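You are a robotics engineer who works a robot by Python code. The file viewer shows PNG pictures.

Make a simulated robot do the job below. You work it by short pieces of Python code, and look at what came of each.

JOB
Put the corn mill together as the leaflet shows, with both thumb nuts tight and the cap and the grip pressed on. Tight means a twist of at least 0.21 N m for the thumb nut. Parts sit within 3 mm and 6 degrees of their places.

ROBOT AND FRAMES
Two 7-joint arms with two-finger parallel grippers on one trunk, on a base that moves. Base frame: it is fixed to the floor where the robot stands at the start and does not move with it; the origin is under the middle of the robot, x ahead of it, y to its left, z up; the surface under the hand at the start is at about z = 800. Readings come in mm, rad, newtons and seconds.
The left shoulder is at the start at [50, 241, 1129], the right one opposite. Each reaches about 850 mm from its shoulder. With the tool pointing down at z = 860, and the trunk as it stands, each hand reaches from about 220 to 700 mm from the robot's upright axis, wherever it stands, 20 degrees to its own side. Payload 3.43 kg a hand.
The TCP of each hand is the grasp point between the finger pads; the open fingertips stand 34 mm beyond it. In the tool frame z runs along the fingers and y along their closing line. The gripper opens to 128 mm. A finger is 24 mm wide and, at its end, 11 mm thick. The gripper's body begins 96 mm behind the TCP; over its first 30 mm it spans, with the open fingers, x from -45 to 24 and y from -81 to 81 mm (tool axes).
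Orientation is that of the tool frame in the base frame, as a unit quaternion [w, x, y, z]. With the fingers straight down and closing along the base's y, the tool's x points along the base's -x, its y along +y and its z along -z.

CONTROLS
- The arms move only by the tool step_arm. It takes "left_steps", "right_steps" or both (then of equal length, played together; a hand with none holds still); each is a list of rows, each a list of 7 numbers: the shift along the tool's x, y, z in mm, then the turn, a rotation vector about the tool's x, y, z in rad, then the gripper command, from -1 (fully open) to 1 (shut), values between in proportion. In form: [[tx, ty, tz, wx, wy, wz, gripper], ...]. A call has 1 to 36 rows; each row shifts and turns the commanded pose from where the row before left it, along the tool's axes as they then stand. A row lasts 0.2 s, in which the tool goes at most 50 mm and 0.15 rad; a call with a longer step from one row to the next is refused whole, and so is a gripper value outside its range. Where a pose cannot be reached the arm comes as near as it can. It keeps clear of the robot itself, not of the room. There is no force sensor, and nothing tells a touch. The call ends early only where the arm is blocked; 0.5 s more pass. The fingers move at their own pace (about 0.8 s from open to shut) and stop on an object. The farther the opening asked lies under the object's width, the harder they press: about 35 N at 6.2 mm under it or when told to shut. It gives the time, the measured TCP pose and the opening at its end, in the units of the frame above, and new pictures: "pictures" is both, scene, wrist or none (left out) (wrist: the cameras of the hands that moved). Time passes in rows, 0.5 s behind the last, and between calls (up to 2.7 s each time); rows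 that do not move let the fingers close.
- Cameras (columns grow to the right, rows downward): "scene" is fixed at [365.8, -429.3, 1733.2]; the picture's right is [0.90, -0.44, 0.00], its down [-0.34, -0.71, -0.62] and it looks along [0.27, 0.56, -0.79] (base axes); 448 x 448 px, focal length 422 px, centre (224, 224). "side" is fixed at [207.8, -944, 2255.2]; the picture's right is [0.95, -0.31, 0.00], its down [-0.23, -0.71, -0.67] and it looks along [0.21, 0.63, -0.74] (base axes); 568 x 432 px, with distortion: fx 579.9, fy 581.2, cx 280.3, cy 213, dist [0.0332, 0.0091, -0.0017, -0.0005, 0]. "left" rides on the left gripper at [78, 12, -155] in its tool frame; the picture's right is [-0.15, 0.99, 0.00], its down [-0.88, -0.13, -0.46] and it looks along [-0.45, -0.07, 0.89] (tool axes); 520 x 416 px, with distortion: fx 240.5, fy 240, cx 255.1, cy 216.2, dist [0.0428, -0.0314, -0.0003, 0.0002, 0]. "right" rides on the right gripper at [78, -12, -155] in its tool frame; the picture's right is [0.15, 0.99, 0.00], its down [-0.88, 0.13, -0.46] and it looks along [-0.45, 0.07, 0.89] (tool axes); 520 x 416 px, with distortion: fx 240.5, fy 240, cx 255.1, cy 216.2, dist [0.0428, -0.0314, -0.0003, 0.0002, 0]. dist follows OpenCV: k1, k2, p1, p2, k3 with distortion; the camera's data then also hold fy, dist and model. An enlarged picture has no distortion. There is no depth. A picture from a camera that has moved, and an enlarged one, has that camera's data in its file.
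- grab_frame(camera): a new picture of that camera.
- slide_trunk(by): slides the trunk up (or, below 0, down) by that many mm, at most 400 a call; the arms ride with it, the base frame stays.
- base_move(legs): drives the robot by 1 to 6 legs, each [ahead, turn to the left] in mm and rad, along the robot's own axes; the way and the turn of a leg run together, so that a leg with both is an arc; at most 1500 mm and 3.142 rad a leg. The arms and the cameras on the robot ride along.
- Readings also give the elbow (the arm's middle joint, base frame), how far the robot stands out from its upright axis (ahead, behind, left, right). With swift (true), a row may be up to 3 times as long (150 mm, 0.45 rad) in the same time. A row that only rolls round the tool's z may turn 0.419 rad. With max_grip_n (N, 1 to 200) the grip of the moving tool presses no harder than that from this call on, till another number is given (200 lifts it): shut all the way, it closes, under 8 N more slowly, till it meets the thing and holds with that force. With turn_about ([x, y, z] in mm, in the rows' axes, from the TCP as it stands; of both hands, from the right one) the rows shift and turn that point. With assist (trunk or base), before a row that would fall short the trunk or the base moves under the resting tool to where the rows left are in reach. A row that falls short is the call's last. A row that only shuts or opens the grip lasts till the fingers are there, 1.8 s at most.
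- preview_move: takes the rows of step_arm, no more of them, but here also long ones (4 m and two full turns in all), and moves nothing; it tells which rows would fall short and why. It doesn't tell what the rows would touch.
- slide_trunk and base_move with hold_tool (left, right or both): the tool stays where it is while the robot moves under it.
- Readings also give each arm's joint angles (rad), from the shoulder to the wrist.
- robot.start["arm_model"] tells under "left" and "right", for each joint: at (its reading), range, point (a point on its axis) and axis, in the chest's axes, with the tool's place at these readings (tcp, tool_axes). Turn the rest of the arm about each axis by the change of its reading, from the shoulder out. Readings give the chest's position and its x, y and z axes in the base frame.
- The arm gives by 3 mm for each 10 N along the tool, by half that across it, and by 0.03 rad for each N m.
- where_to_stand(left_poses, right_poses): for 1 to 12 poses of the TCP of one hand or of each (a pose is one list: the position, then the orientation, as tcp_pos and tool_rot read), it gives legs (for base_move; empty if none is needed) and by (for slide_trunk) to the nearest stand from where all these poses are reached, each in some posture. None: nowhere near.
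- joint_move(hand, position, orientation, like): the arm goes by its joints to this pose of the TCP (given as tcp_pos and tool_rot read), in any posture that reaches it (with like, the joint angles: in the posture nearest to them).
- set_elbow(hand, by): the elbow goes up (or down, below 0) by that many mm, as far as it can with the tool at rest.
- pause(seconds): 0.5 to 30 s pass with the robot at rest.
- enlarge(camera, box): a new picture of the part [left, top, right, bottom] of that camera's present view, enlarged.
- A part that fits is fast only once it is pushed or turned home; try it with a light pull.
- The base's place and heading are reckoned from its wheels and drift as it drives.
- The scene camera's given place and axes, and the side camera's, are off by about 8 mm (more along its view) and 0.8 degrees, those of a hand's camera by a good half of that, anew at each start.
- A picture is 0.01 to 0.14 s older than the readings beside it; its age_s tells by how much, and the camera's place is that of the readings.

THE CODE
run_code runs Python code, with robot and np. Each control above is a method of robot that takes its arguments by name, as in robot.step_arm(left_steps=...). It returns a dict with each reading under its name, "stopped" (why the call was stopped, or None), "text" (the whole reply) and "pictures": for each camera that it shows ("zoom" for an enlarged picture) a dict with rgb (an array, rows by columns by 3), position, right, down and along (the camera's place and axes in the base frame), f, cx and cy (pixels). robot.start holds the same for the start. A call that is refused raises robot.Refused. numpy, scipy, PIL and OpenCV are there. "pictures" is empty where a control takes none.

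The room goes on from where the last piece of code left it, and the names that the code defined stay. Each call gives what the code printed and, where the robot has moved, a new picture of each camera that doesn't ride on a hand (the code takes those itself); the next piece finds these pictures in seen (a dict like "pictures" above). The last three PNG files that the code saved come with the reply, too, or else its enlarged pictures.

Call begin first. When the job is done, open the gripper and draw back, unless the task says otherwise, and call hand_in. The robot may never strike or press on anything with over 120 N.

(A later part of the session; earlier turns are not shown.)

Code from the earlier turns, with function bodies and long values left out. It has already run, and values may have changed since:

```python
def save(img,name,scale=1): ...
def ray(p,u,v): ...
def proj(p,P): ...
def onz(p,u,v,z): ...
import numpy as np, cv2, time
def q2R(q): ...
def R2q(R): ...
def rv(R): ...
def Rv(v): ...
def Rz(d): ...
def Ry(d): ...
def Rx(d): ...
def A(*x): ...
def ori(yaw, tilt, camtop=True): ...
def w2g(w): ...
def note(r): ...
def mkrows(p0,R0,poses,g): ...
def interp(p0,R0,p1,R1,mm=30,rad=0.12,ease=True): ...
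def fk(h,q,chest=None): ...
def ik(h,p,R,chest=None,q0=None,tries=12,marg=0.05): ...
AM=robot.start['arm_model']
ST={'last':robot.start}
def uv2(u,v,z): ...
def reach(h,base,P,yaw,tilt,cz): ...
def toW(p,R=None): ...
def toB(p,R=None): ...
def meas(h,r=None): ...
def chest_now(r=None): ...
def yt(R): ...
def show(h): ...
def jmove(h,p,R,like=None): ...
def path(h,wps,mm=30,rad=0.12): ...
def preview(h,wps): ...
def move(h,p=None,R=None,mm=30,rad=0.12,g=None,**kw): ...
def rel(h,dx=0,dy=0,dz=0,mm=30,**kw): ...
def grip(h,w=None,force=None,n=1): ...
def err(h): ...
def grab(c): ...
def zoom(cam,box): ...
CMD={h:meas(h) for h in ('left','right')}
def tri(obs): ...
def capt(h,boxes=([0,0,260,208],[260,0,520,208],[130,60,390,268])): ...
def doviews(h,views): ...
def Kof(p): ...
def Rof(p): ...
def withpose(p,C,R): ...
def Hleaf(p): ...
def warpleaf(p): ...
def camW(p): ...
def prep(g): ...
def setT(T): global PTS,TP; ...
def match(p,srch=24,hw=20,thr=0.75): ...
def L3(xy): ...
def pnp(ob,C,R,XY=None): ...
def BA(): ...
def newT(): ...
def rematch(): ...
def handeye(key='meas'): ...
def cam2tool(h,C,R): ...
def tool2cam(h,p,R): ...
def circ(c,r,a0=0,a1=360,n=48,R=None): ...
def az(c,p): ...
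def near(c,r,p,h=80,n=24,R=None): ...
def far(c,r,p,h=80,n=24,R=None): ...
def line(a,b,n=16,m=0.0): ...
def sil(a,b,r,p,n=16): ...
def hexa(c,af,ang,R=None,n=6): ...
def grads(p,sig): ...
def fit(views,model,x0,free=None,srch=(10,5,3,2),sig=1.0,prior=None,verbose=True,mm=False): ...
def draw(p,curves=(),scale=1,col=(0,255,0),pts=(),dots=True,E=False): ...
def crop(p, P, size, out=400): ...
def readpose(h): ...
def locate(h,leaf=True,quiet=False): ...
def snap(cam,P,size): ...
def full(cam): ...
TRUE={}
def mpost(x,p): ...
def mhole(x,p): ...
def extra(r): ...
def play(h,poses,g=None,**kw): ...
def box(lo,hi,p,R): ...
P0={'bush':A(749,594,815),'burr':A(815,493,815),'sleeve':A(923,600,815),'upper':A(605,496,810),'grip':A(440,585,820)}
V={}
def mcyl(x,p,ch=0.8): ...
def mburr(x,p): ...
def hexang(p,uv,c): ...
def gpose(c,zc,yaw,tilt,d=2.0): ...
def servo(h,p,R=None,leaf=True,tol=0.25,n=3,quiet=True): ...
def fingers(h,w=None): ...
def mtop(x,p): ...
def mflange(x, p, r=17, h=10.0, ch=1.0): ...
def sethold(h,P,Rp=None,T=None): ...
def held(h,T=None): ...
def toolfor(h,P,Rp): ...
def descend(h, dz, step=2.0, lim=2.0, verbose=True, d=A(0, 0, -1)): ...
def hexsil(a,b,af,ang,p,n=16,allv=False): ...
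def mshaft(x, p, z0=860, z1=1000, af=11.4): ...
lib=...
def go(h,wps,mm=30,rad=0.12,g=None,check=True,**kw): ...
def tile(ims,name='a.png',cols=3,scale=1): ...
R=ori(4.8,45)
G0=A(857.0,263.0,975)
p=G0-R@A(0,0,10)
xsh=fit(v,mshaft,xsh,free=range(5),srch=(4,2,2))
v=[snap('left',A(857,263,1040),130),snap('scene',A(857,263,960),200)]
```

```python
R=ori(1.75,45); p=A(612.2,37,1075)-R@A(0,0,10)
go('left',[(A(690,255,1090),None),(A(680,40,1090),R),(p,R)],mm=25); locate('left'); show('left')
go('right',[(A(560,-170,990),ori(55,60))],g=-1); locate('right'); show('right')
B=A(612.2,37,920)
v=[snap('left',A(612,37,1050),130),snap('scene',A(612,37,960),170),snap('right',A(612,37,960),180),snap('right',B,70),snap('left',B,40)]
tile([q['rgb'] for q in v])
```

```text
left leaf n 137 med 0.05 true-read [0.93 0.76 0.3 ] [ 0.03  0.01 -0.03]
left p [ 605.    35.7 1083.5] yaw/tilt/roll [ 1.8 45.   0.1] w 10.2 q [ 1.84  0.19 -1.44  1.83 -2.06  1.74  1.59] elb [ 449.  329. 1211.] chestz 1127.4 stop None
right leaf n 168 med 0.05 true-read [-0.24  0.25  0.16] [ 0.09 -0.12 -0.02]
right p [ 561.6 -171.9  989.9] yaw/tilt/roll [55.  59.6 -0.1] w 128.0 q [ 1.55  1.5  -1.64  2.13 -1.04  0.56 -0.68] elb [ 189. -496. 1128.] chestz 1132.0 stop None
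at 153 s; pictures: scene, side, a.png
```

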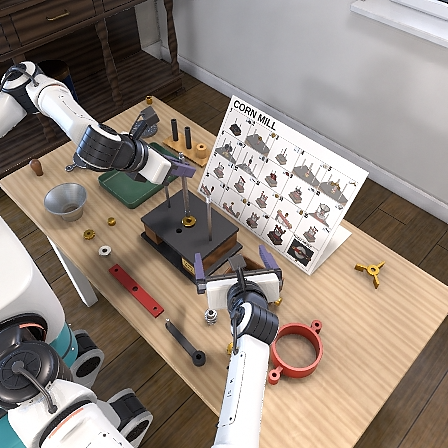

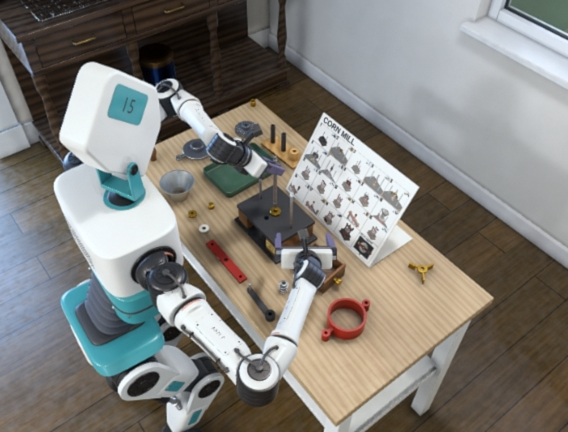

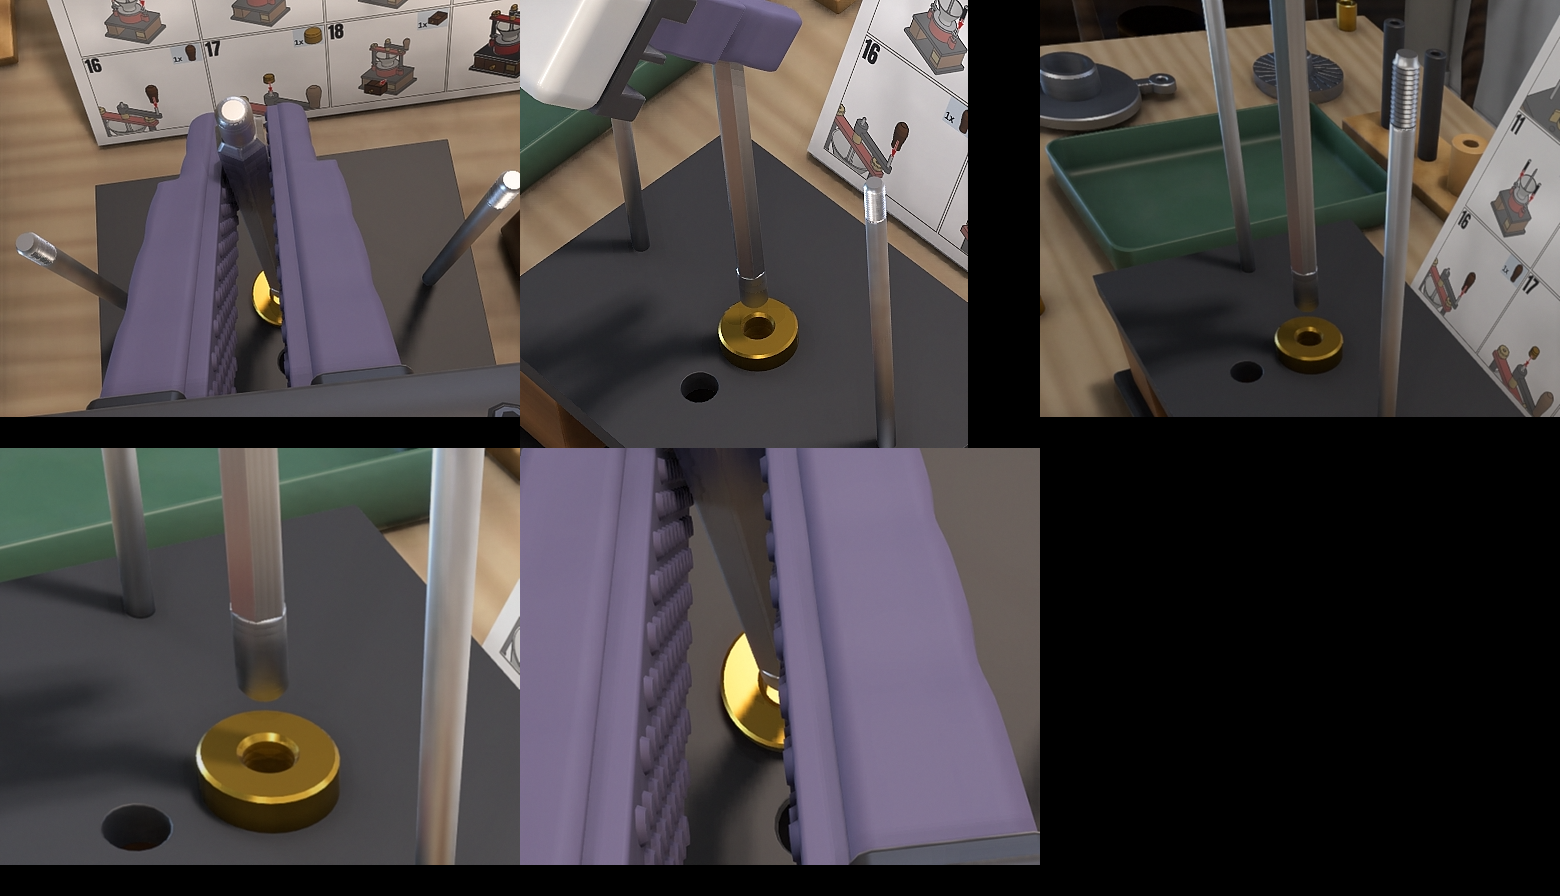

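```python
locate('left')
v=[snap('left',A(612,37,1020),70),snap('scene',A(612,37,960),170),snap('right',A(612,37,970),130),snap('right',B,70)]
def msh2(x,p):
    cs=hexsil([x[0],x[1],935],[x[2],x[3],1030],11.0,x[4],p,30,allv=False)
    if p is v[0]: 
        a=A(x[0],x[1],935); b=A(x[2],x[3],1030); b2=a+(b-a)*(1105-935)/95.
        cs=hexsil(a,b2,11.0,x[4],p,30); cs=[min(cs,key=lambda c:proj(p,c)[:,0].mean())]+hexsil(a+(b-a)*1.65,b2,11.0,x[4],p,10)
    return cs
xs2=fit(v,msh2,[612,37,612,37,1.75],free=range(4),srch=(10,5,3,2))
# foot
def mfoot(x,p): return [near(x[:3],x[3]-1.0,p,40)]+sil(x[:3]+A(0,0,4),x[:3]+A(0,0,16),x[3],p,10)
xf=fit(v[1:],mfoot,[*xs2[:2],911,6.2],srch=(8,4,2),prior=[0.3,0.3,0,0])
tile([draw(q,msh2(xs2,q)+mfoot(xf,q)) for q in v],cols=4)
```

```text
left leaf n 137 med 0.05 true-read [-0.71 -0.23  0.4 ] [0.02 0.05 0.08]
fit [611.46  36.42 611.5   36.93   1.75] med 0.33 inl 0.87
fit [611.41  36.52 910.16   5.66] med 0.36 inl 0.81
at 153 s; pictures: a.png
```

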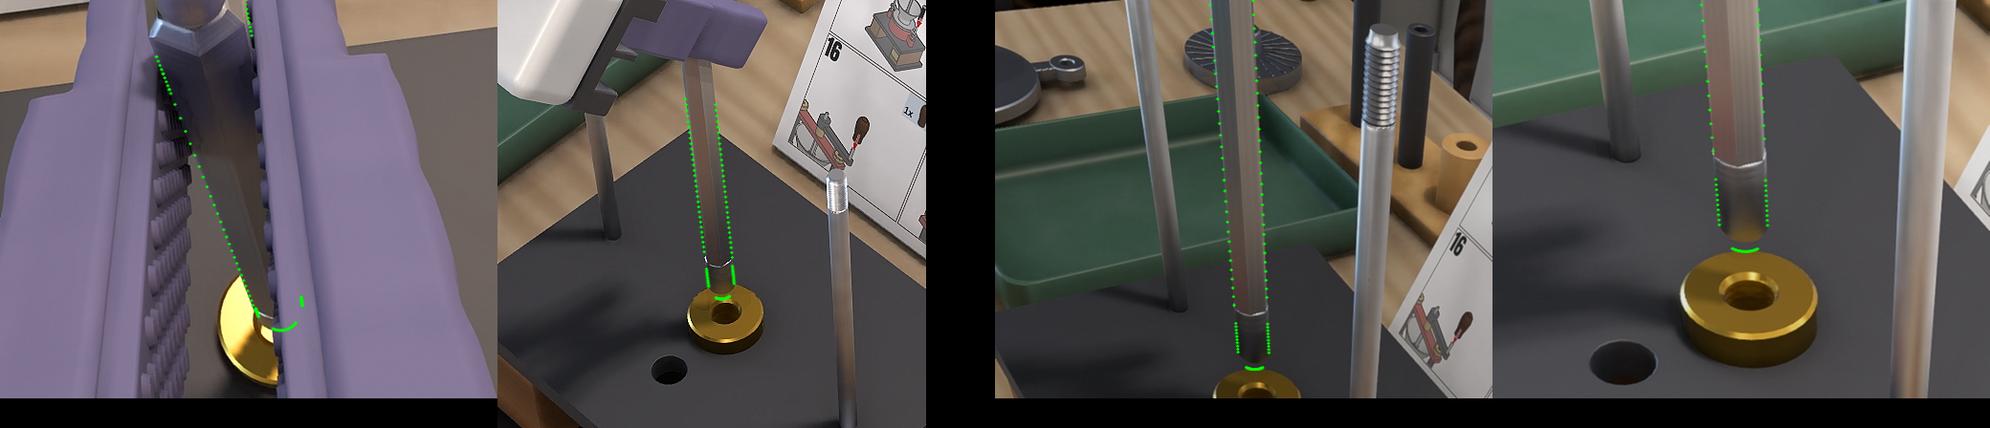

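```python
lib=r'''
def Raxis(a,yaw=0):
    a=np.array(a,float); a/=np.linalg.norm(a); w=np.cross([0,0,1],a); n=np.linalg.norm(w)
    return (Rv(w/n*np.arcsin(n)) if n>1e-9 else np.eye(3))@Rz(yaw)
def descend(h,dz,step=2.0,lim=1.8,verbose=True,d=A(0,0,-1),leaf=False):
    e0=TRUE[h][0]-CMD[h][0]; done=0; log=[]
    while done<dz-1e-6:
        s=min(step,dz-done); n=max(1,int(np.ceil(s/4)))
        play(h,[(CMD[h][0]+d*s*(i+1)/n,CMD[h][1]) for i in range(n)]); done+=s
        e,a=err(h)
        if leaf or -(e-e0)@d>lim:
            locate(h,True,quiet=True); e=TRUE[h][0]-CMD[h][0]
        log.append(np.r_[done,e-e0,a])
        if -(e-e0)@d>lim: break
    if verbose: print(np.array(log).round(1))
    return done,-(e-e0)@d
'''
open('lib8.py','w').write(lib); exec(lib)
ax=A(xs2[2]-xs2[0],xs2[3]-xs2[1],95); foot=A(xs2[0],xs2[1],935)-ax*23/95
sethold('left',foot,Raxis(ax,1.75))
BC=A(612.15,37.05)
p,R=toolfor('left',A(*BC,898),Rz(1.75))
e=p-TRUE['left'][0]; move('left',CMD['left'][0]+e,R@TRUE['left'][1].T@CMD['left'][1],mm=8)
servo('left',p,R,quiet=False,tol=0.35); print(held('left')[0])
descend('left',26,step=2,leaf=True); print(held('left')[0])
locate('right'); tile([snap('right',A(*BC,900),70)['rgb'],snap('scene',A(*BC,900),70)['rgb']])
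```

```text
servo 0 [0.4  0.41 0.01] [-0.03 -0.45 -0.04]
servo 1 [0.3  0.16 0.62] [-0.15  0.19  0.05]
servo 2 [-1.13 -0.13  0.08] [-0.05  0.21 -0.03]
servo 3 [-0.22 -0.3  -0.45] [-0.09  0.21  0.04]
[612.99  37.61 898.47]
[[ 2.   0.1  0.3  0.3  0.2 -0.3 -0. ]
 [ 4.  -0.1  1.  -0.   0.1 -0.2 -0.1]
 [ 6.  -0.1  0.7  1.6  0.2 -0.3 -0. ]
 [ 8.  -0.3  0.7  3.6  0.2 -0.1  0.1]]
[613.23  38.21 894.07]
right leaf n 168 med 0.06 true-read [ 0.26 -0.65 -0.19] [ 0.07 -0.1  -0.02]
at 158 s; pictures: scene, side, a.png
```

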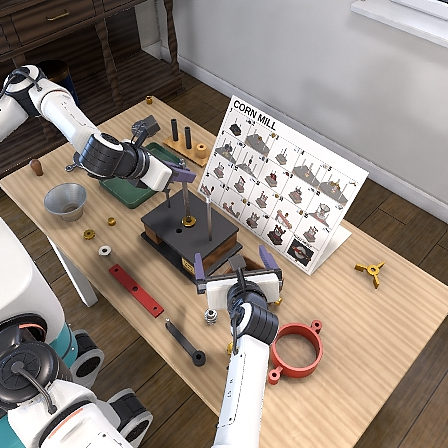

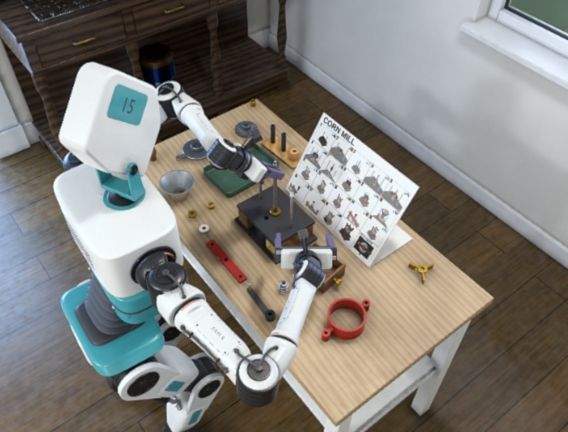

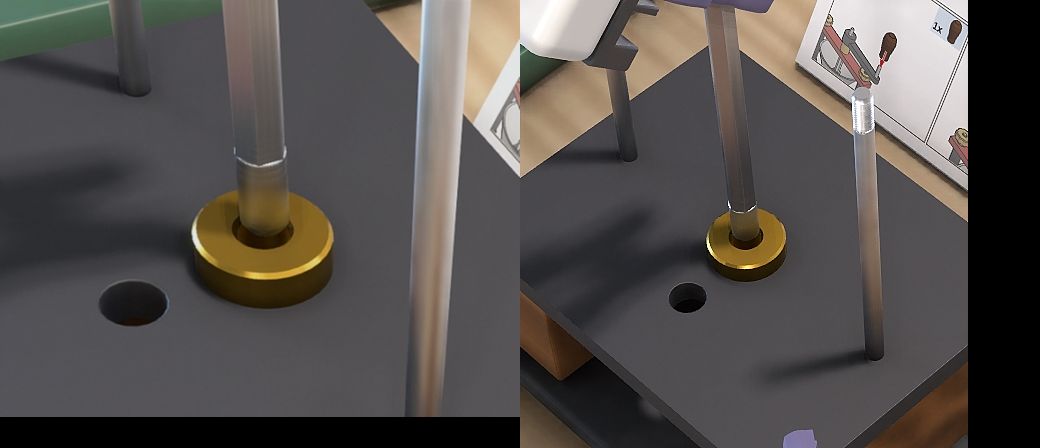

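```python
rel('left',dz=9,mm=4); locate('left',quiet=True)
def probe(h,d,n=1):
    T0_=TRUE[h]; P0_=held(h)[0]; q0=np.array(ST['last'][h+'_joint angles']); play(h,[(CMD[h][0]+A(*d)*(i+1)/n,CMD[h][1]) for i in range(n)]); locate(h,quiet=True)
    print(d,'tcp',(TRUE[h][0]-T0_[0]).round(2),'rot',np.degrees(rv(TRUE[h][1]@T0_[1].T)).round(2),'part',(held(h)[0]-P0_).round(2),'off',(TRUE[h][0]-CMD[h][0]).round(2),'chest',ST['last']['chest position'])
for d in [(0,0,0),(0,0,0),(-0.3,0,0),(-0.3,0,0),(-0.3,0,0),(0,-0.3,0),(0,-0.3,0),(0,-0.3,0),(0,0,1),(0,0,1),(0,0,-1),(0,0,-1),(1,0,0),(-1,0,0),(0,1,0),(0,-1,0)]: probe('left',d)
print(held('left')[0])
```

```text
(0, 0, 0) tcp [ 0.05 -0.07  0.49] rot [-0.02 -0.04  0.  ] part [ 0.18 -0.13  0.49] off [1.74 0.56 2.2 ] chest [80.7, 82.7, 1132.0]
(0, 0, 0) tcp [-0.03 -0.   -0.05] rot [-0. -0. -0.] part [-0.01 -0.   -0.04] off [1.72 0.56 2.15] chest [80.7, 82.7, 1132.0]
(-0.3, 0, 0) tcp [ 0.    0.02 -0.03] rot [0. 0. 0.] part [-0.    0.02 -0.03] off [2.02 0.58 2.12] chest [80.7, 82.7, 1132.0]
(-0.3, 0, 0) tcp [-0.16 -0.28 -0.12] rot [-0.02  0.01 -0.01] part [-0.19 -0.35 -0.13] off [2.16 0.3  2.  ] chest [80.7, 82.6, 1132.0]
(-0.3, 0, 0) tcp [-1.   -0.51 -0.61] rot [ 0.03  0.01 -0.01] part [-1.02 -0.42 -0.61] off [ 1.45 -0.2   1.39] chest [80.7, 82.6, 1132.0]
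(0, -0.3, 0) tcp [-0.57  0.07 -0.29] rot [ 0.01 -0.   -0.01] part [-0.56  0.11 -0.29] off [0.89 0.17 1.11] chest [80.7, 82.7, 1132.0]
(0, -0.3, 0) tcp [0.14 0.05 0.02] rot [-0.01  0.01  0.02] part [0.11 0.02 0.02] off [1.02 0.51 1.13] chest [80.7, 82.7, 1132.0]
(0, -0.3, 0) tcp [0.01 0.01 0.03] rot [-0. -0.  0.] part [ 0.02 -0.    0.03] off [1.04 0.82 1.16] chest [80.7, 82.7, 1132.0]
(0, 0, 1) tcp [0.16 0.09 0.56] rot [-0.   -0.01 -0.01] part [0.18 0.09 0.56] off [1.2  0.92 0.72] chest [80.7, 82.7, 1132.0]
(0, 0, 1) tcp [0.49 0.02 1.78] rot [-0.01 -0.02  0.01] part [ 0.54 -0.    1.78] off [1.69 0.93 1.5 ] chest [80.7, 82.6, 1132.0]
(0, 0, -1) tcp [-0.47 -0.58 -0.54] rot [ 0.01 -0.    0.02] part [-0.46 -0.54 -0.54] off [1.22 0.36 1.96] chest [80.7, 82.6, 1132.0]
(0, 0, -1) tcp [ 0.2  -0.19 -1.81] rot [-0.    0.05 -0.03] part [ 0.06 -0.19 -1.81] off [1.42 0.17 1.15] chest [80.7, 82.7, 1132.0]
(1, 0, 0) tcp [-0.13 -0.08 -0.35] rot [ 0.01 -0.01  0.01] part [-0.1  -0.05 -0.35] off [0.28 0.09 0.8 ] chest [80.7, 82.7, 1132.0]
(-1, 0, 0) tcp [0.14 0.14 0.1 ] rot [-0.01  0.   -0.01] part [0.13 0.11 0.1 ] off [1.42 0.22 0.9 ] chest [80.7, 82.7, 1132.0]
(0, 1, 0) tcp [-0.4   0.6   0.25] rot [ 0.02 -0.02 -0.01] part [-0.35  0.65  0.26] off [ 1.02 -0.18  1.16] chest [80.7, 82.7, 1132.0]
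(0, -1, 0) tcp [ 0.79 -0.55 -0.09] rot [-0.01  0.    0.03] part [ 0.78 -0.59 -0.09] off [1.8  0.27 1.07] chest [80.7, 82.7, 1132.0]
[610.83  37.19 899.27]
at 166 s; pictures: scene, side, 523_zoom.png, 526_zoom.png, 527_zoom.png
```

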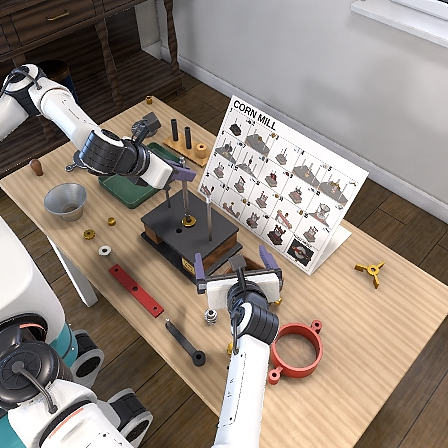

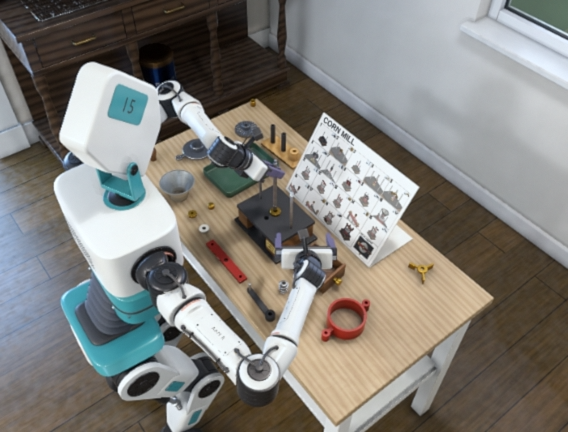

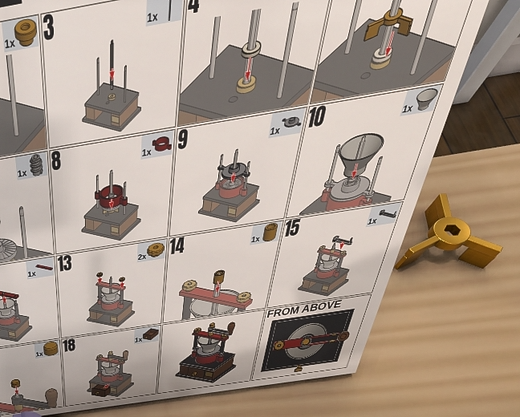

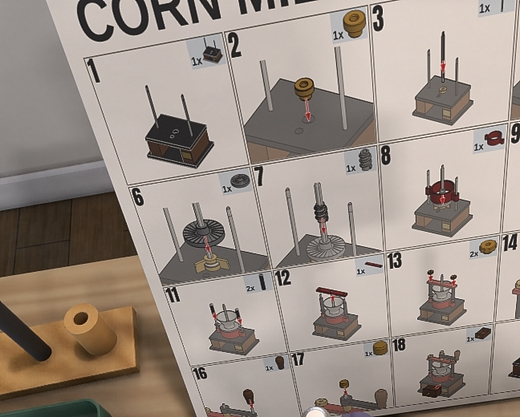

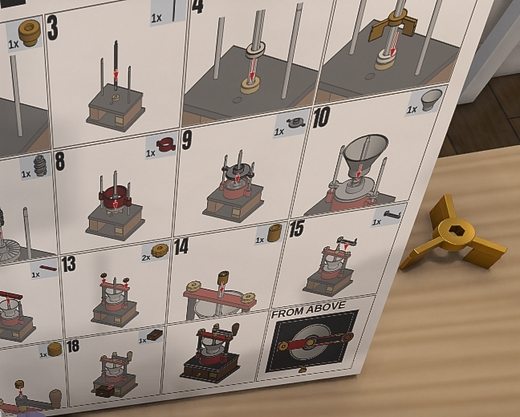

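```python
lib=r'''
def nopic(): save(np.zeros((8,8,3)),'n.png')
def cmdpart(h): return held(h,CMD[h])
def shiftpart(h,e,a=np.zeros(3),n=1):
    P,Rp=cmdpart(h); p0,R0=CMD[h]; p1,R1=toolfor(h,P+e,Rv(a)@Rp)
    return play(h,[(p0+(p1-p0)*(i+1)/n,R0@Rv(rv(R0.T@R1)*(i+1)/n)) for i in range(n)])
def align(h,P,Rp,tol=0.3,tolz=0.8,n=8,gain=0.7,quiet=False,leaf=True):
    log=[]
    for i in range(n+1):
        locate(h,leaf,quiet=True); Pn,Rn=held(h); e=P-Pn; a=rv(Rp@Rn.T); log.append(e.round(1).tolist())
        if (np.linalg.norm(e[:2])<tol and abs(e[2])<tolz and np.linalg.norm(a)<0.008) or i==n: break
        assert np.linalg.norm(e)<15 and np.linalg.norm(a)<0.15,(e,a)
        k=1.0 if np.linalg.norm(e)>2 else gain
        shiftpart(h,e*k,a*(1.0 if np.linalg.norm(a)>0.01 else 0.5),n=2)
    if not quiet: print('align',log,np.degrees(a).round(2))
    return e
def wiggle(h,r,dz=0,n=10,turns=1,yaw=0):
    P,Rp=cmdpart(h); ps=[]
    for i in range(1,n*turns+1):
        t=2*np.pi*i/n; ps.append(toolfor(h,P+A(r*np.cos(t),r*np.sin(t),dz*min(1,i/n)),Rz(yaw*np.sin(t))@Rp))
    ps.append(toolfor(h,P+A(0,0,dz),Rp)); return play(h,ps)
def status(h,P0=None,tag=''):
    locate(h,True,quiet=True); Pn,Rn=held(h); Pc,Rc=cmdpart(h)
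    print(tag,'part',(Pn-(0 if P0 is None else P0)).round(2),'true-cmd',(Pn-Pc).round(1),'rot',np.degrees(rv(Rn@Rc.T)).round(1),'w',ST['last'][h+'_width']); return Pn
def enter(h,P,Rp,gap=1.3,depth=2.0,tol=0.3,tries=3,wig=(0.8,1.3),yaw=0):
    # P: place of the held point when the part just touches the rim
    for t in range(tries):
        align(h,P+A(0,0,gap),Rp,tol=tol,tolz=0.6)
        z=held(h)[0][2]-P[2]; shiftpart(h,A(0,0,-z-depth),n=2); Pn=status(h,P,'down')
        if Pn[2]<P[2]-depth*0.55: return True
        for r in wig:
            wiggle(h,r,yaw=yaw); Pn=status(h,P,'wig')
            if Pn[2]<P[2]-depth*0.55: return True
        shiftpart(h,A(0,0,gap+depth+0.5),n=2)
    return False
'''
open('lib9.py','w').write(lib); exec(lib)
ok=enter('left',A(*BC,894.0),Rz(1.75),tries=2); print(ok)
locate('right',quiet=True); tile([snap('right',A(*BC,900),70)['rgb']])
```

```text
align [[1.3, -0.1, -4.0], [-0.1, 0.2, -0.9], [-0.9, 0.1, -0.1], [-0.7, -0.1, 0.1], [0.1, 0.8, 0.4], [0.7, -0.0, 0.4], [1.0, 0.1, -0.2], [-1.4, 0.0, -0.4], [-0.4, -0.2, 0.2]] [-0.04  0.28  0.01]
down part [ 0.31 -0.45 -1.68] true-cmd [ 1.9 -0.6  1.7] rot [-0.1 -0.1 -0. ] w 10.2
True
at 171 s; pictures: scene, side, a.png
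```

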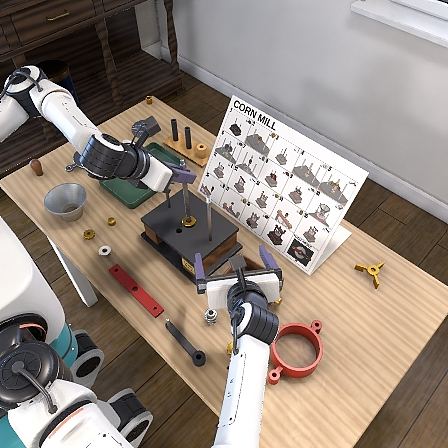

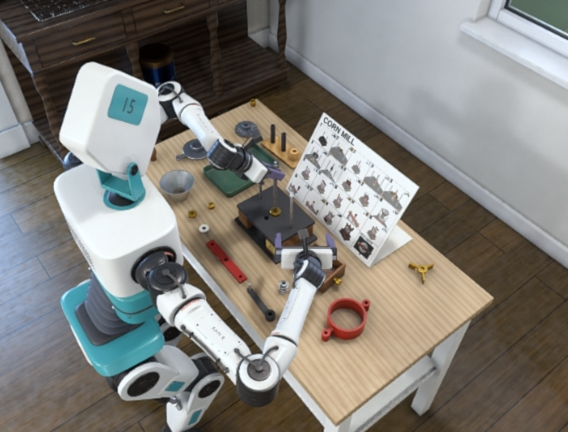

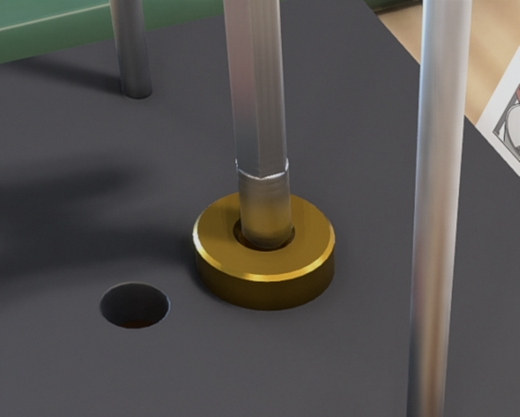

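```python
descend('left',22,step=2,leaf=True,lim=1.5); print(held('left')[0])
locate('right',quiet=True); tile([snap('right',A(*BC,900),70)['rgb']])
```

```text
[[ 2.   0.2  0.2 -0.1  0.1 -0.2  0.2]
 [ 4.  -0.7  0.   0.1 -0.  -0.2  0.2]
 [ 6.  -0.5  0.4  0.5 -0.  -0.2  0.2]
 [ 8.  -0.8  0.7 -0.1  0.1  0.2  0.1]
 [10.  -0.4  0.4  0.1  0.   0.2 -0.1]
 [12.  -0.6  0.4  0.2 -0.   0.1 -0.1]
 [14.  -0.5  0.2  1.2  0.1  0.1 -0. ]
 [16.  -0.3  0.3  0.6  0.1  0.2  0.1]
 [18.  -0.5  0.3  1.5 -0.  -0.1 -0.1]]
[611.49  37.23 875.85]
at 176 s; pictures: scene, side, a.png
```

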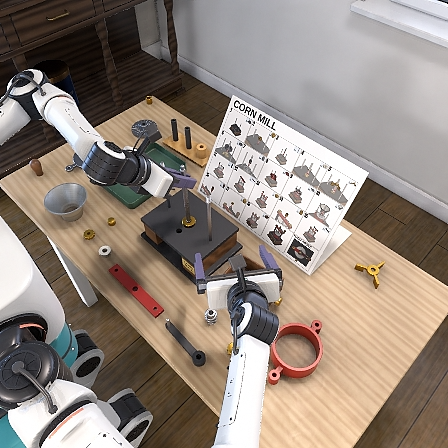

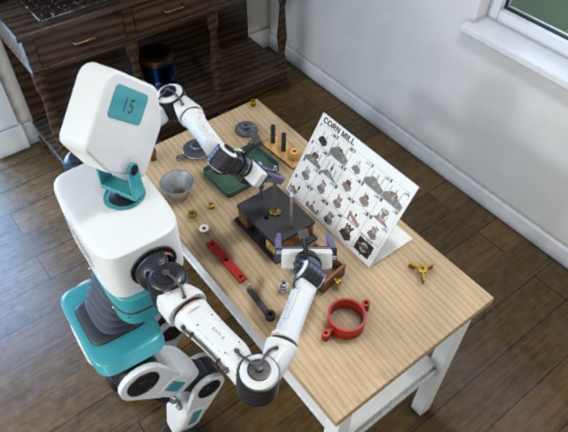

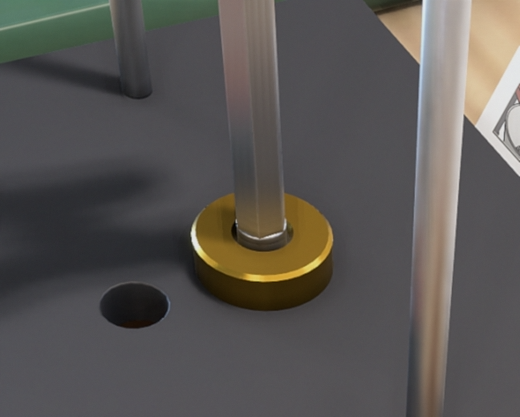

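```python
descend('left',2,step=1,leaf=True,lim=1.5); print(held('left')[0])
shiftpart('left',A(0,0,1.5)); status('left')
play('left',[CMD['left']]*4,[w2g(w) for w in (12,16,24,36)])
play('left',[CMD['left']]*2,w2g(50))
p,R=CMD['left']; go('left',[(p+A(-35,0,30),None)],mm=12); locate('left'); locate('right',quiet=True)
def shaftfit(z0=905,z1=1060,x0=None,cams=('left','right','scene'),showit=True,allv=False):
    c=A(*BC,(z0+z1)/2); v=[snap(k,c,(z1-z0)*0.9) for k in cams]
    m=lambda x,p:hexsil([x[0],x[1],z0],[x[2],x[3],z1],11.0,x[4],p,30,allv=allv)
    x=fit(v,m,x0 if x0 is not None else [*BC,*BC,1.75],free=range(5 if allv else 4),srch=(14,7,3,2) if x0 is None else (5,3,2))
    return x,v,m
x,v,m=shaftfit()
tile([draw(q,m(x,q)) for q in v])
```

```text
[[ 1.  -0.2  0.2  0.2 -0.   0.1 -0.1]
 [ 2.  -0.   0.   1.2  0.1  0.1  0.1]]
[611.5   37.27 875.07]
 part [611.53  37.25 875.05] true-cmd [1.  0.1 2.9] rot [0.1 0.  0. ] w 10.2
left leaf n 110 med 0.06 true-read [-0.06 -0.74  0.29] [-0.02 -0.04 -0.05]
fit [611.88  37.73 611.72  37.51   1.75] med 0.43 inl 0.89
at 181 s; pictures: scene, side, a.png
```

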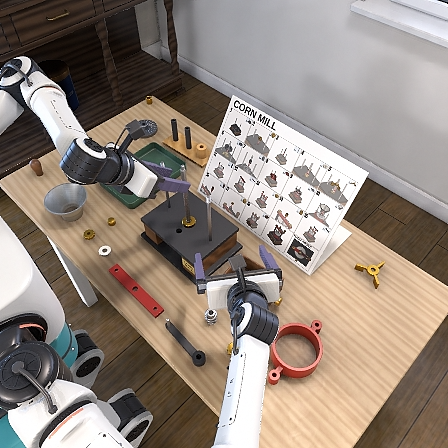

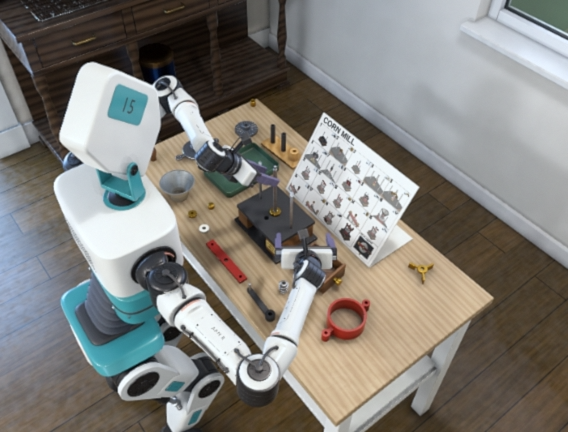

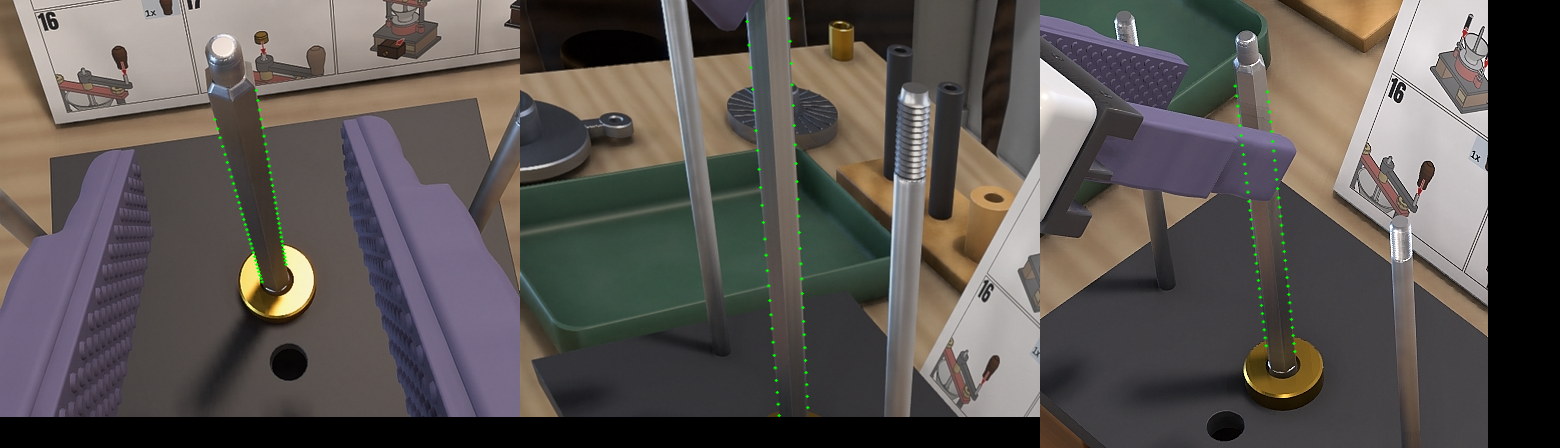

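```python
go('left',[(A(540,60,1120),ori(-10,50))],mm=20); locate('left'); 
def mtip(x,p): return [circ(x[:3],x[3],n=24)]+sil(x[:3]-A(0,0,4),x[:3]-A(0,0,11),4.0,p,8)
v=[snap(k,A(611.7,37.5,1075),45) for k in ('left','right','scene')]
xt=fit(v,mtip,[611.7,37.5,1087,2.5],srch=(8,4,2))
mh=lambda x,p:hexsil([x[0],x[1],1045],[x[0],x[1],1068],11.0,x[2],p,20,allv=True)
xh=fit(v,mh,[611.7,37.5,1.75],srch=(5,3,2))
v2=[snap(k,A(614.7,-41.15,1040),45) for k in ('left','right','scene')]
xp=fit(v2,lambda x,p:mtip(x,p)[:1],[614.7,-41.15,1052,2.9],srch=(12,6,3,2),prior=[2,2,0,1])
tile([draw(q,mtip(xt,q)+mh(xh,q)) for q in v]+[draw(q,mtip(xp,q)) for q in v2])
```

```text
left leaf n 163 med 0.05 true-read [-1.36  0.    0.06] [ 0.15  0.07 -0.09]
fit [ 611.82   37.38 1087.65    2.8 ] med 0.36 inl 0.89
fit [611.71  37.4    2.95] med 0.25 inl 0.85
fit [ 615.1   -42.3  1052.05    2.83] med 0.48 inl 0.66
at 182 s; pictures: scene, side, a.png
```

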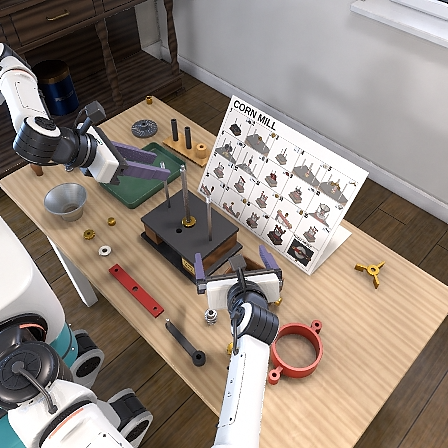

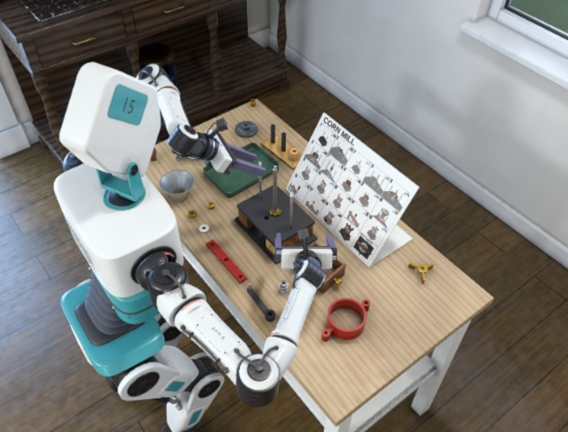

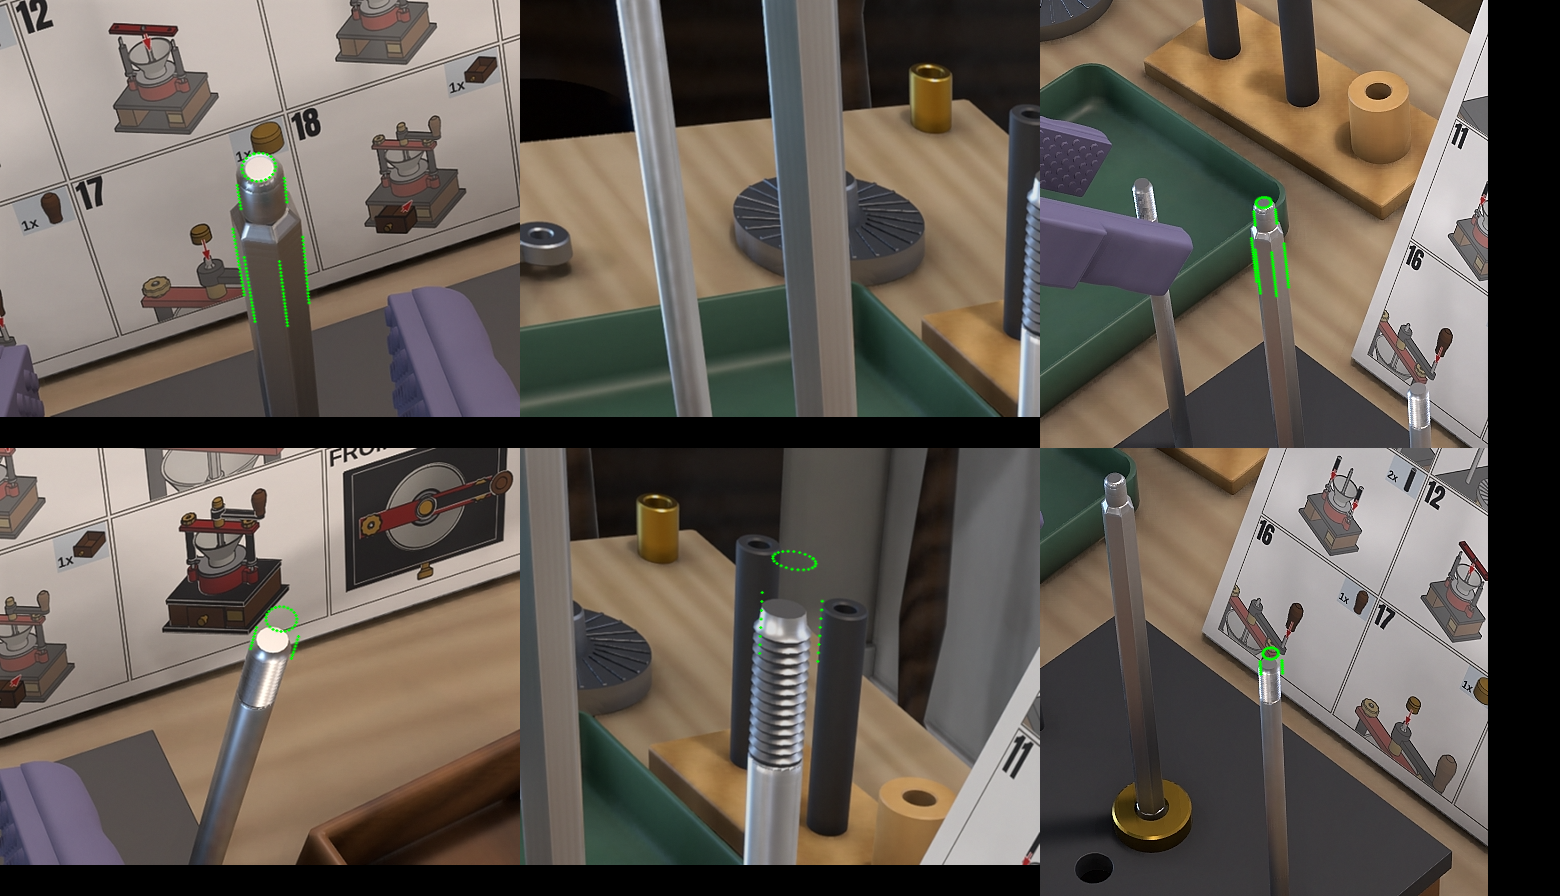

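```python
c=tri([(v2[0],272,191),(v2[1],264,161),(v2[2],231,216)]); print(c)
xp=fit(v2,lambda x,p:mtip(x,p)[:1],[*c[0],2.9],srch=(3,2))
def trunk(by):
    z0=ST['last']['chest position'][2]; r=note(robot.slide_trunk(by=by)); print(extra(r),r['trunk travel left (down, up)'],r['chest position'],r['stands out'])
    for h in CMD:
        CMD[h]=(CMD[h][0]+A(0,0,r['chest position'][2]-z0),CMD[h][1]); print(h,*err(h))
go('right',[(A(500,-330,1020),ori(20,35))])
go('left',[(A(480,230,1080),ori(-40,40))])
trunk(90)
go('left',[(A(440,190,930),ori(-45,40))],g=w2g(60)); locate('left'); show('left')
V['washer']=[snap('left',A(429,170,805),60),snap('scene',A(429,170,805),60)]
V['nutL']=[snap('left',A(430,243,805),60),snap('scene',A(430,243,805),60)]
V['cap']=[snap('left',A(498,235,810),60),snap('scene',A(498,235,810),60)]
tile([V[k][i]['rgb'] for i in (0,1) for k in ('washer','nutL','cap')])
```

```text
(array([ 614.89,  -41.78, 1046.14]), array([0.21, 0.54, 0.62]))
fit [ 614.68  -41.41 1046.38    2.97] med 0.24 inl 0.89
[] [-393.0, 8.0] [82.4, 81.1, 1223.7] [454.0, 280.0, 598.0, 610.0]
left [ 0.01  0.13 -1.1 ] [-0.07  0.03  0.62]
right [ 1.34 -0.08 -5.6 ] [-0.2   0.29 -0.13]
Traceback (most recent call last):
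  File "code45", line 10, in <module>
    go('left',[(A(440,190,930),ori(-45,40))],g=w2g(60)); locate('left'); show('left')
    ~~^^^^^^^^^^^^^^^^^^^^^^^^^^^^^^^^^^^^^^^^^^^^^^^^^
RuntimeError: preview: left hand would fall short: row 2, 3, 4, 5 (row 2: joint 4 at its end (1 is at the shoulder); short by 71.0 mm and 0.035 rad; the last pose is in reach with the trunk moved by -250.0 mm; with assist the robot looks for a place from which the rows are in reach)
at 188 s; pictures: scene, side
```

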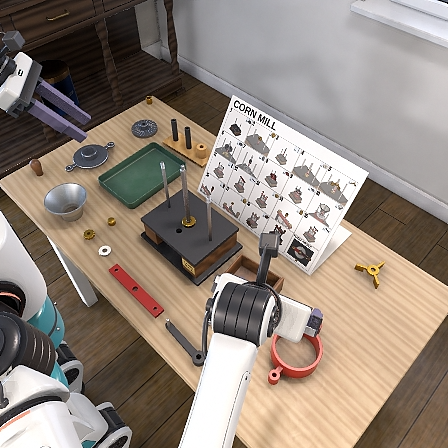

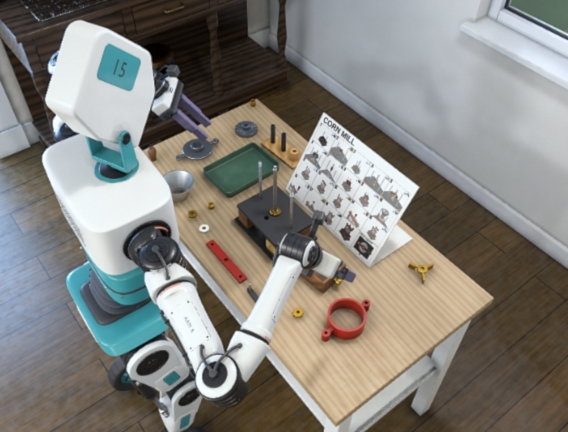

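```python
for q4 in (0.1,0.3,2.3,2.45,2.513):
    q=np.array(AM['left']['at']); q[3]=q4; _,_,pts=fk('left',q); print(q4,np.linalg.norm(pts[5]-pts[1]))
def wd(h,p,R,cz=None):
    cp,cR=chest_now(); 
    if cz is not None: cp=A(cp[0],cp[1],cz)
    sh=cp+cR@A(50,241 if h=='left' else -241,0); w=p-236*R[:,2]; return np.linalg.norm(w-sh),w
def resync(h):
    p,R,_=readpose(h); CMD[h]=(p,R)
resync('left');resync('right')
for h,yaws in (('left',(-45,-60,-75,-90,-105)),('right',(30,45,60,75))):
  for yaw in yaws:
    p,R=gpose([429,170],801,yaw,42)
    print(h,yaw,[int(wd(h,p+A(0,0,dz),R)[0]) for dz in (0,50,100,200)],wd(h,p,R)[1].round(0))
nopic()
```

```text
0.1 611.2599311913815
0.3 609.1485176860776
2.3 285.8102944677967
2.45 244.54458845554169
2.513 226.7933146720406
left -45 [261, 222, 189, 151] [ 306.  293. 1010.]
left -60 [285, 250, 220, 189] [ 342.  320. 1010.]
left -75 [316, 285, 259, 233] [ 384.  338. 1010.]
left -90 [351, 323, 300, 278] [ 429.  344. 1010.]
left -105 [386, 361, 341, 322] [ 474.  338. 1010.]
right 30 [369, 342, 321, 301] [ 279.   83. 1010.]
right 45 [354, 326, 304, 283] [ 306.   47. 1010.]
right 60 [354, 327, 305, 283] [ 342.   20. 1010.]
right 75 [369, 343, 322, 301] [ 384.    2. 1010.]
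at 188 s; pictures: n.png
```

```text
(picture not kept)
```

```python
go('left',[(A(480,220,1150),ori(-85,35)),(A(450,260,1000),ori(-85,25))],g=w2g(110)); locate('left',leaf=False); show('left'); print(err('left'))
V['washer']=[snap('left',A(429,170,805),60),snap('scene',A(429,170,805),60)]
V['nutL']=[snap('left',A(430,243,805),60),snap('scene',A(430,243,805),60)]
V['cap']=[snap('left',A(498,235,810),60),snap('scene',A(498,235,810),60)]
V['hopper']=[snap('left',A(439,345,840),150),snap('scene',A(439,345,840),150)]
tile([V[k][i]['rgb'] for i in (0,1) for k in ('washer','nutL','cap','hopper')],cols=4,scale=0.9)
```

```text
left p [ 448.9  260.3 1000.7] yaw/tilt/roll [-85.5  25.    0.1] w 110.1 q [ 1.27  1.33 -1.29  2.27 -1.4   1.24 -0.59] elb [ 246.  591. 1205.] chestz 1227.1 stop None
(array([-1.09,  0.32,  0.7 ]), array([ 0.03,  0.14, -0.48]))
at 192 s; pictures: scene, side, a.png
```

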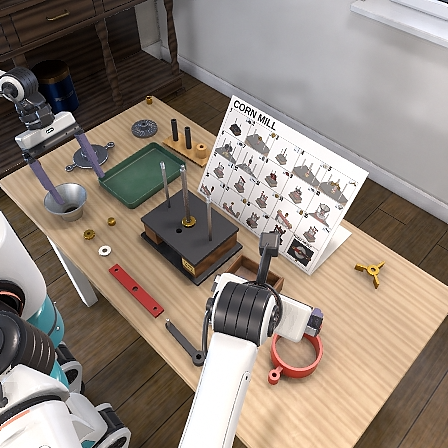

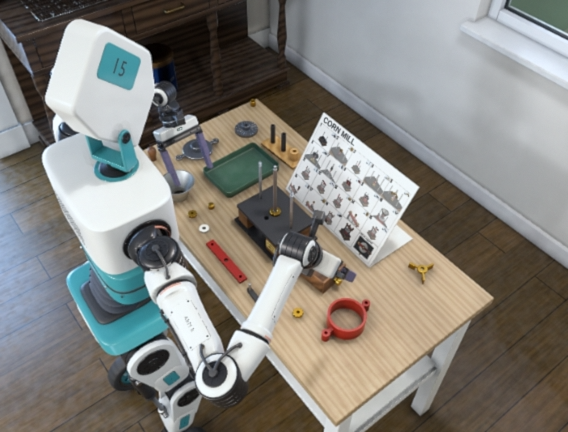

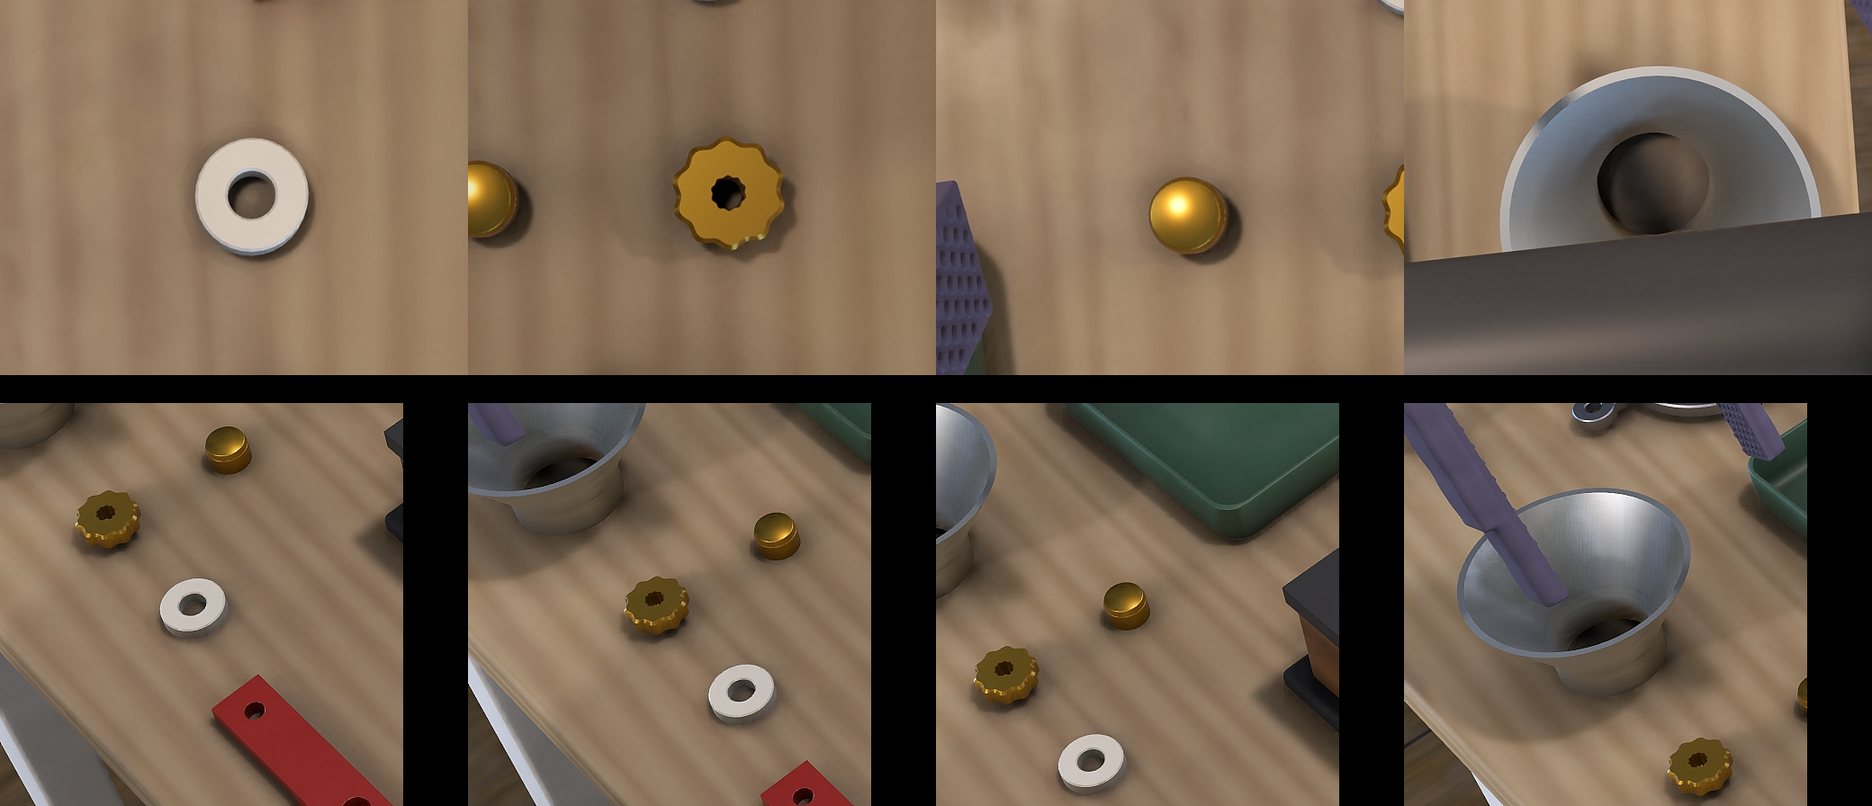

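```python
k=1/0.9
cw=tri([(V['washer'][0],252*k,194*k),(V['washer'][1],192.5*k,(604-403)*k)])
cn=tri([(V['nutL'][0],(728-468)*k,192*k),(V['nutL'][1],(654-468)*k,(598-403)*k)])
cc=tri([(V['cap'][0],(1187-936)*k,215*k),(V['cap'][1],(1125-936)*k,(598-403)*k)])
ch=tri([(V['hopper'][0],(1660-1404)*k,217*k),(V['hopper'][1],(1574-1404)*k,(571-403)*k)])
print(cw,cn,cc,ch)
def mwash(x,p): return [circ(x[:3],x[3]),circ(x[:3],x[4],n=24),near([x[0],x[1],x[5]],x[3],p,50)]
xw=fit(V['washer'],mwash,[*cw[0],16,6.8,800],srch=(5,3,2))
def mhop(x,p): return [circ(x[:3],x[3]),circ(x[:3],x[4])]
xhop=fit(V['hopper'],mhop,[*ch[0],52,49],srch=(12,6,3,2))
xc=fit(V['cap'][1:],lambda x,p:mcyl(x,p,2.0),[*cc[0],11,800],free=[2,3,4],srch=(5,3,2))
hb=fit(V['hopper'][1:],lambda x,p:[near(x[:3],x[3],p,70)]+sil(x[:3]+A(0,0,2),x[:3]+A(0,0,12),x[3],p,6),[*xhop[:2],800,26],free=[3],srch=(10,5,2))
tile([draw(crop(q,xw[:3],50,400),mwash(xw,q)) for q in V['washer']]+[draw(q,mhop(xhop,q)+[near(hb[:3],hb[3],q)]) for q in V['hopper']],cols=4,scale=0.9)
```

```text
(array([425.  , 172.4 , 807.92]), array([0.04, 0.04])) (array([423.36, 244.17, 817.12]), array([0.16, 0.16])) (array([494.24, 242.18, 813.85]), array([0.38, 0.38])) (array([431.96, 346.39, 871.56]), array([0.59, 0.59]))
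fit [425.13 172.51 807.58  15.93   6.72 800.63] med 0.27 inl 0.96
fit [432.93 350.37 868.48  55.03  55.03] med 0.24 inl 1.00
fit [494.24 242.18 816.69  10.55 800.7 ] med 0.27 inl 0.93
fit [432.93 350.37 800.    28.66] med 0.33 inl 0.76
at 192 s; pictures: a.png
```

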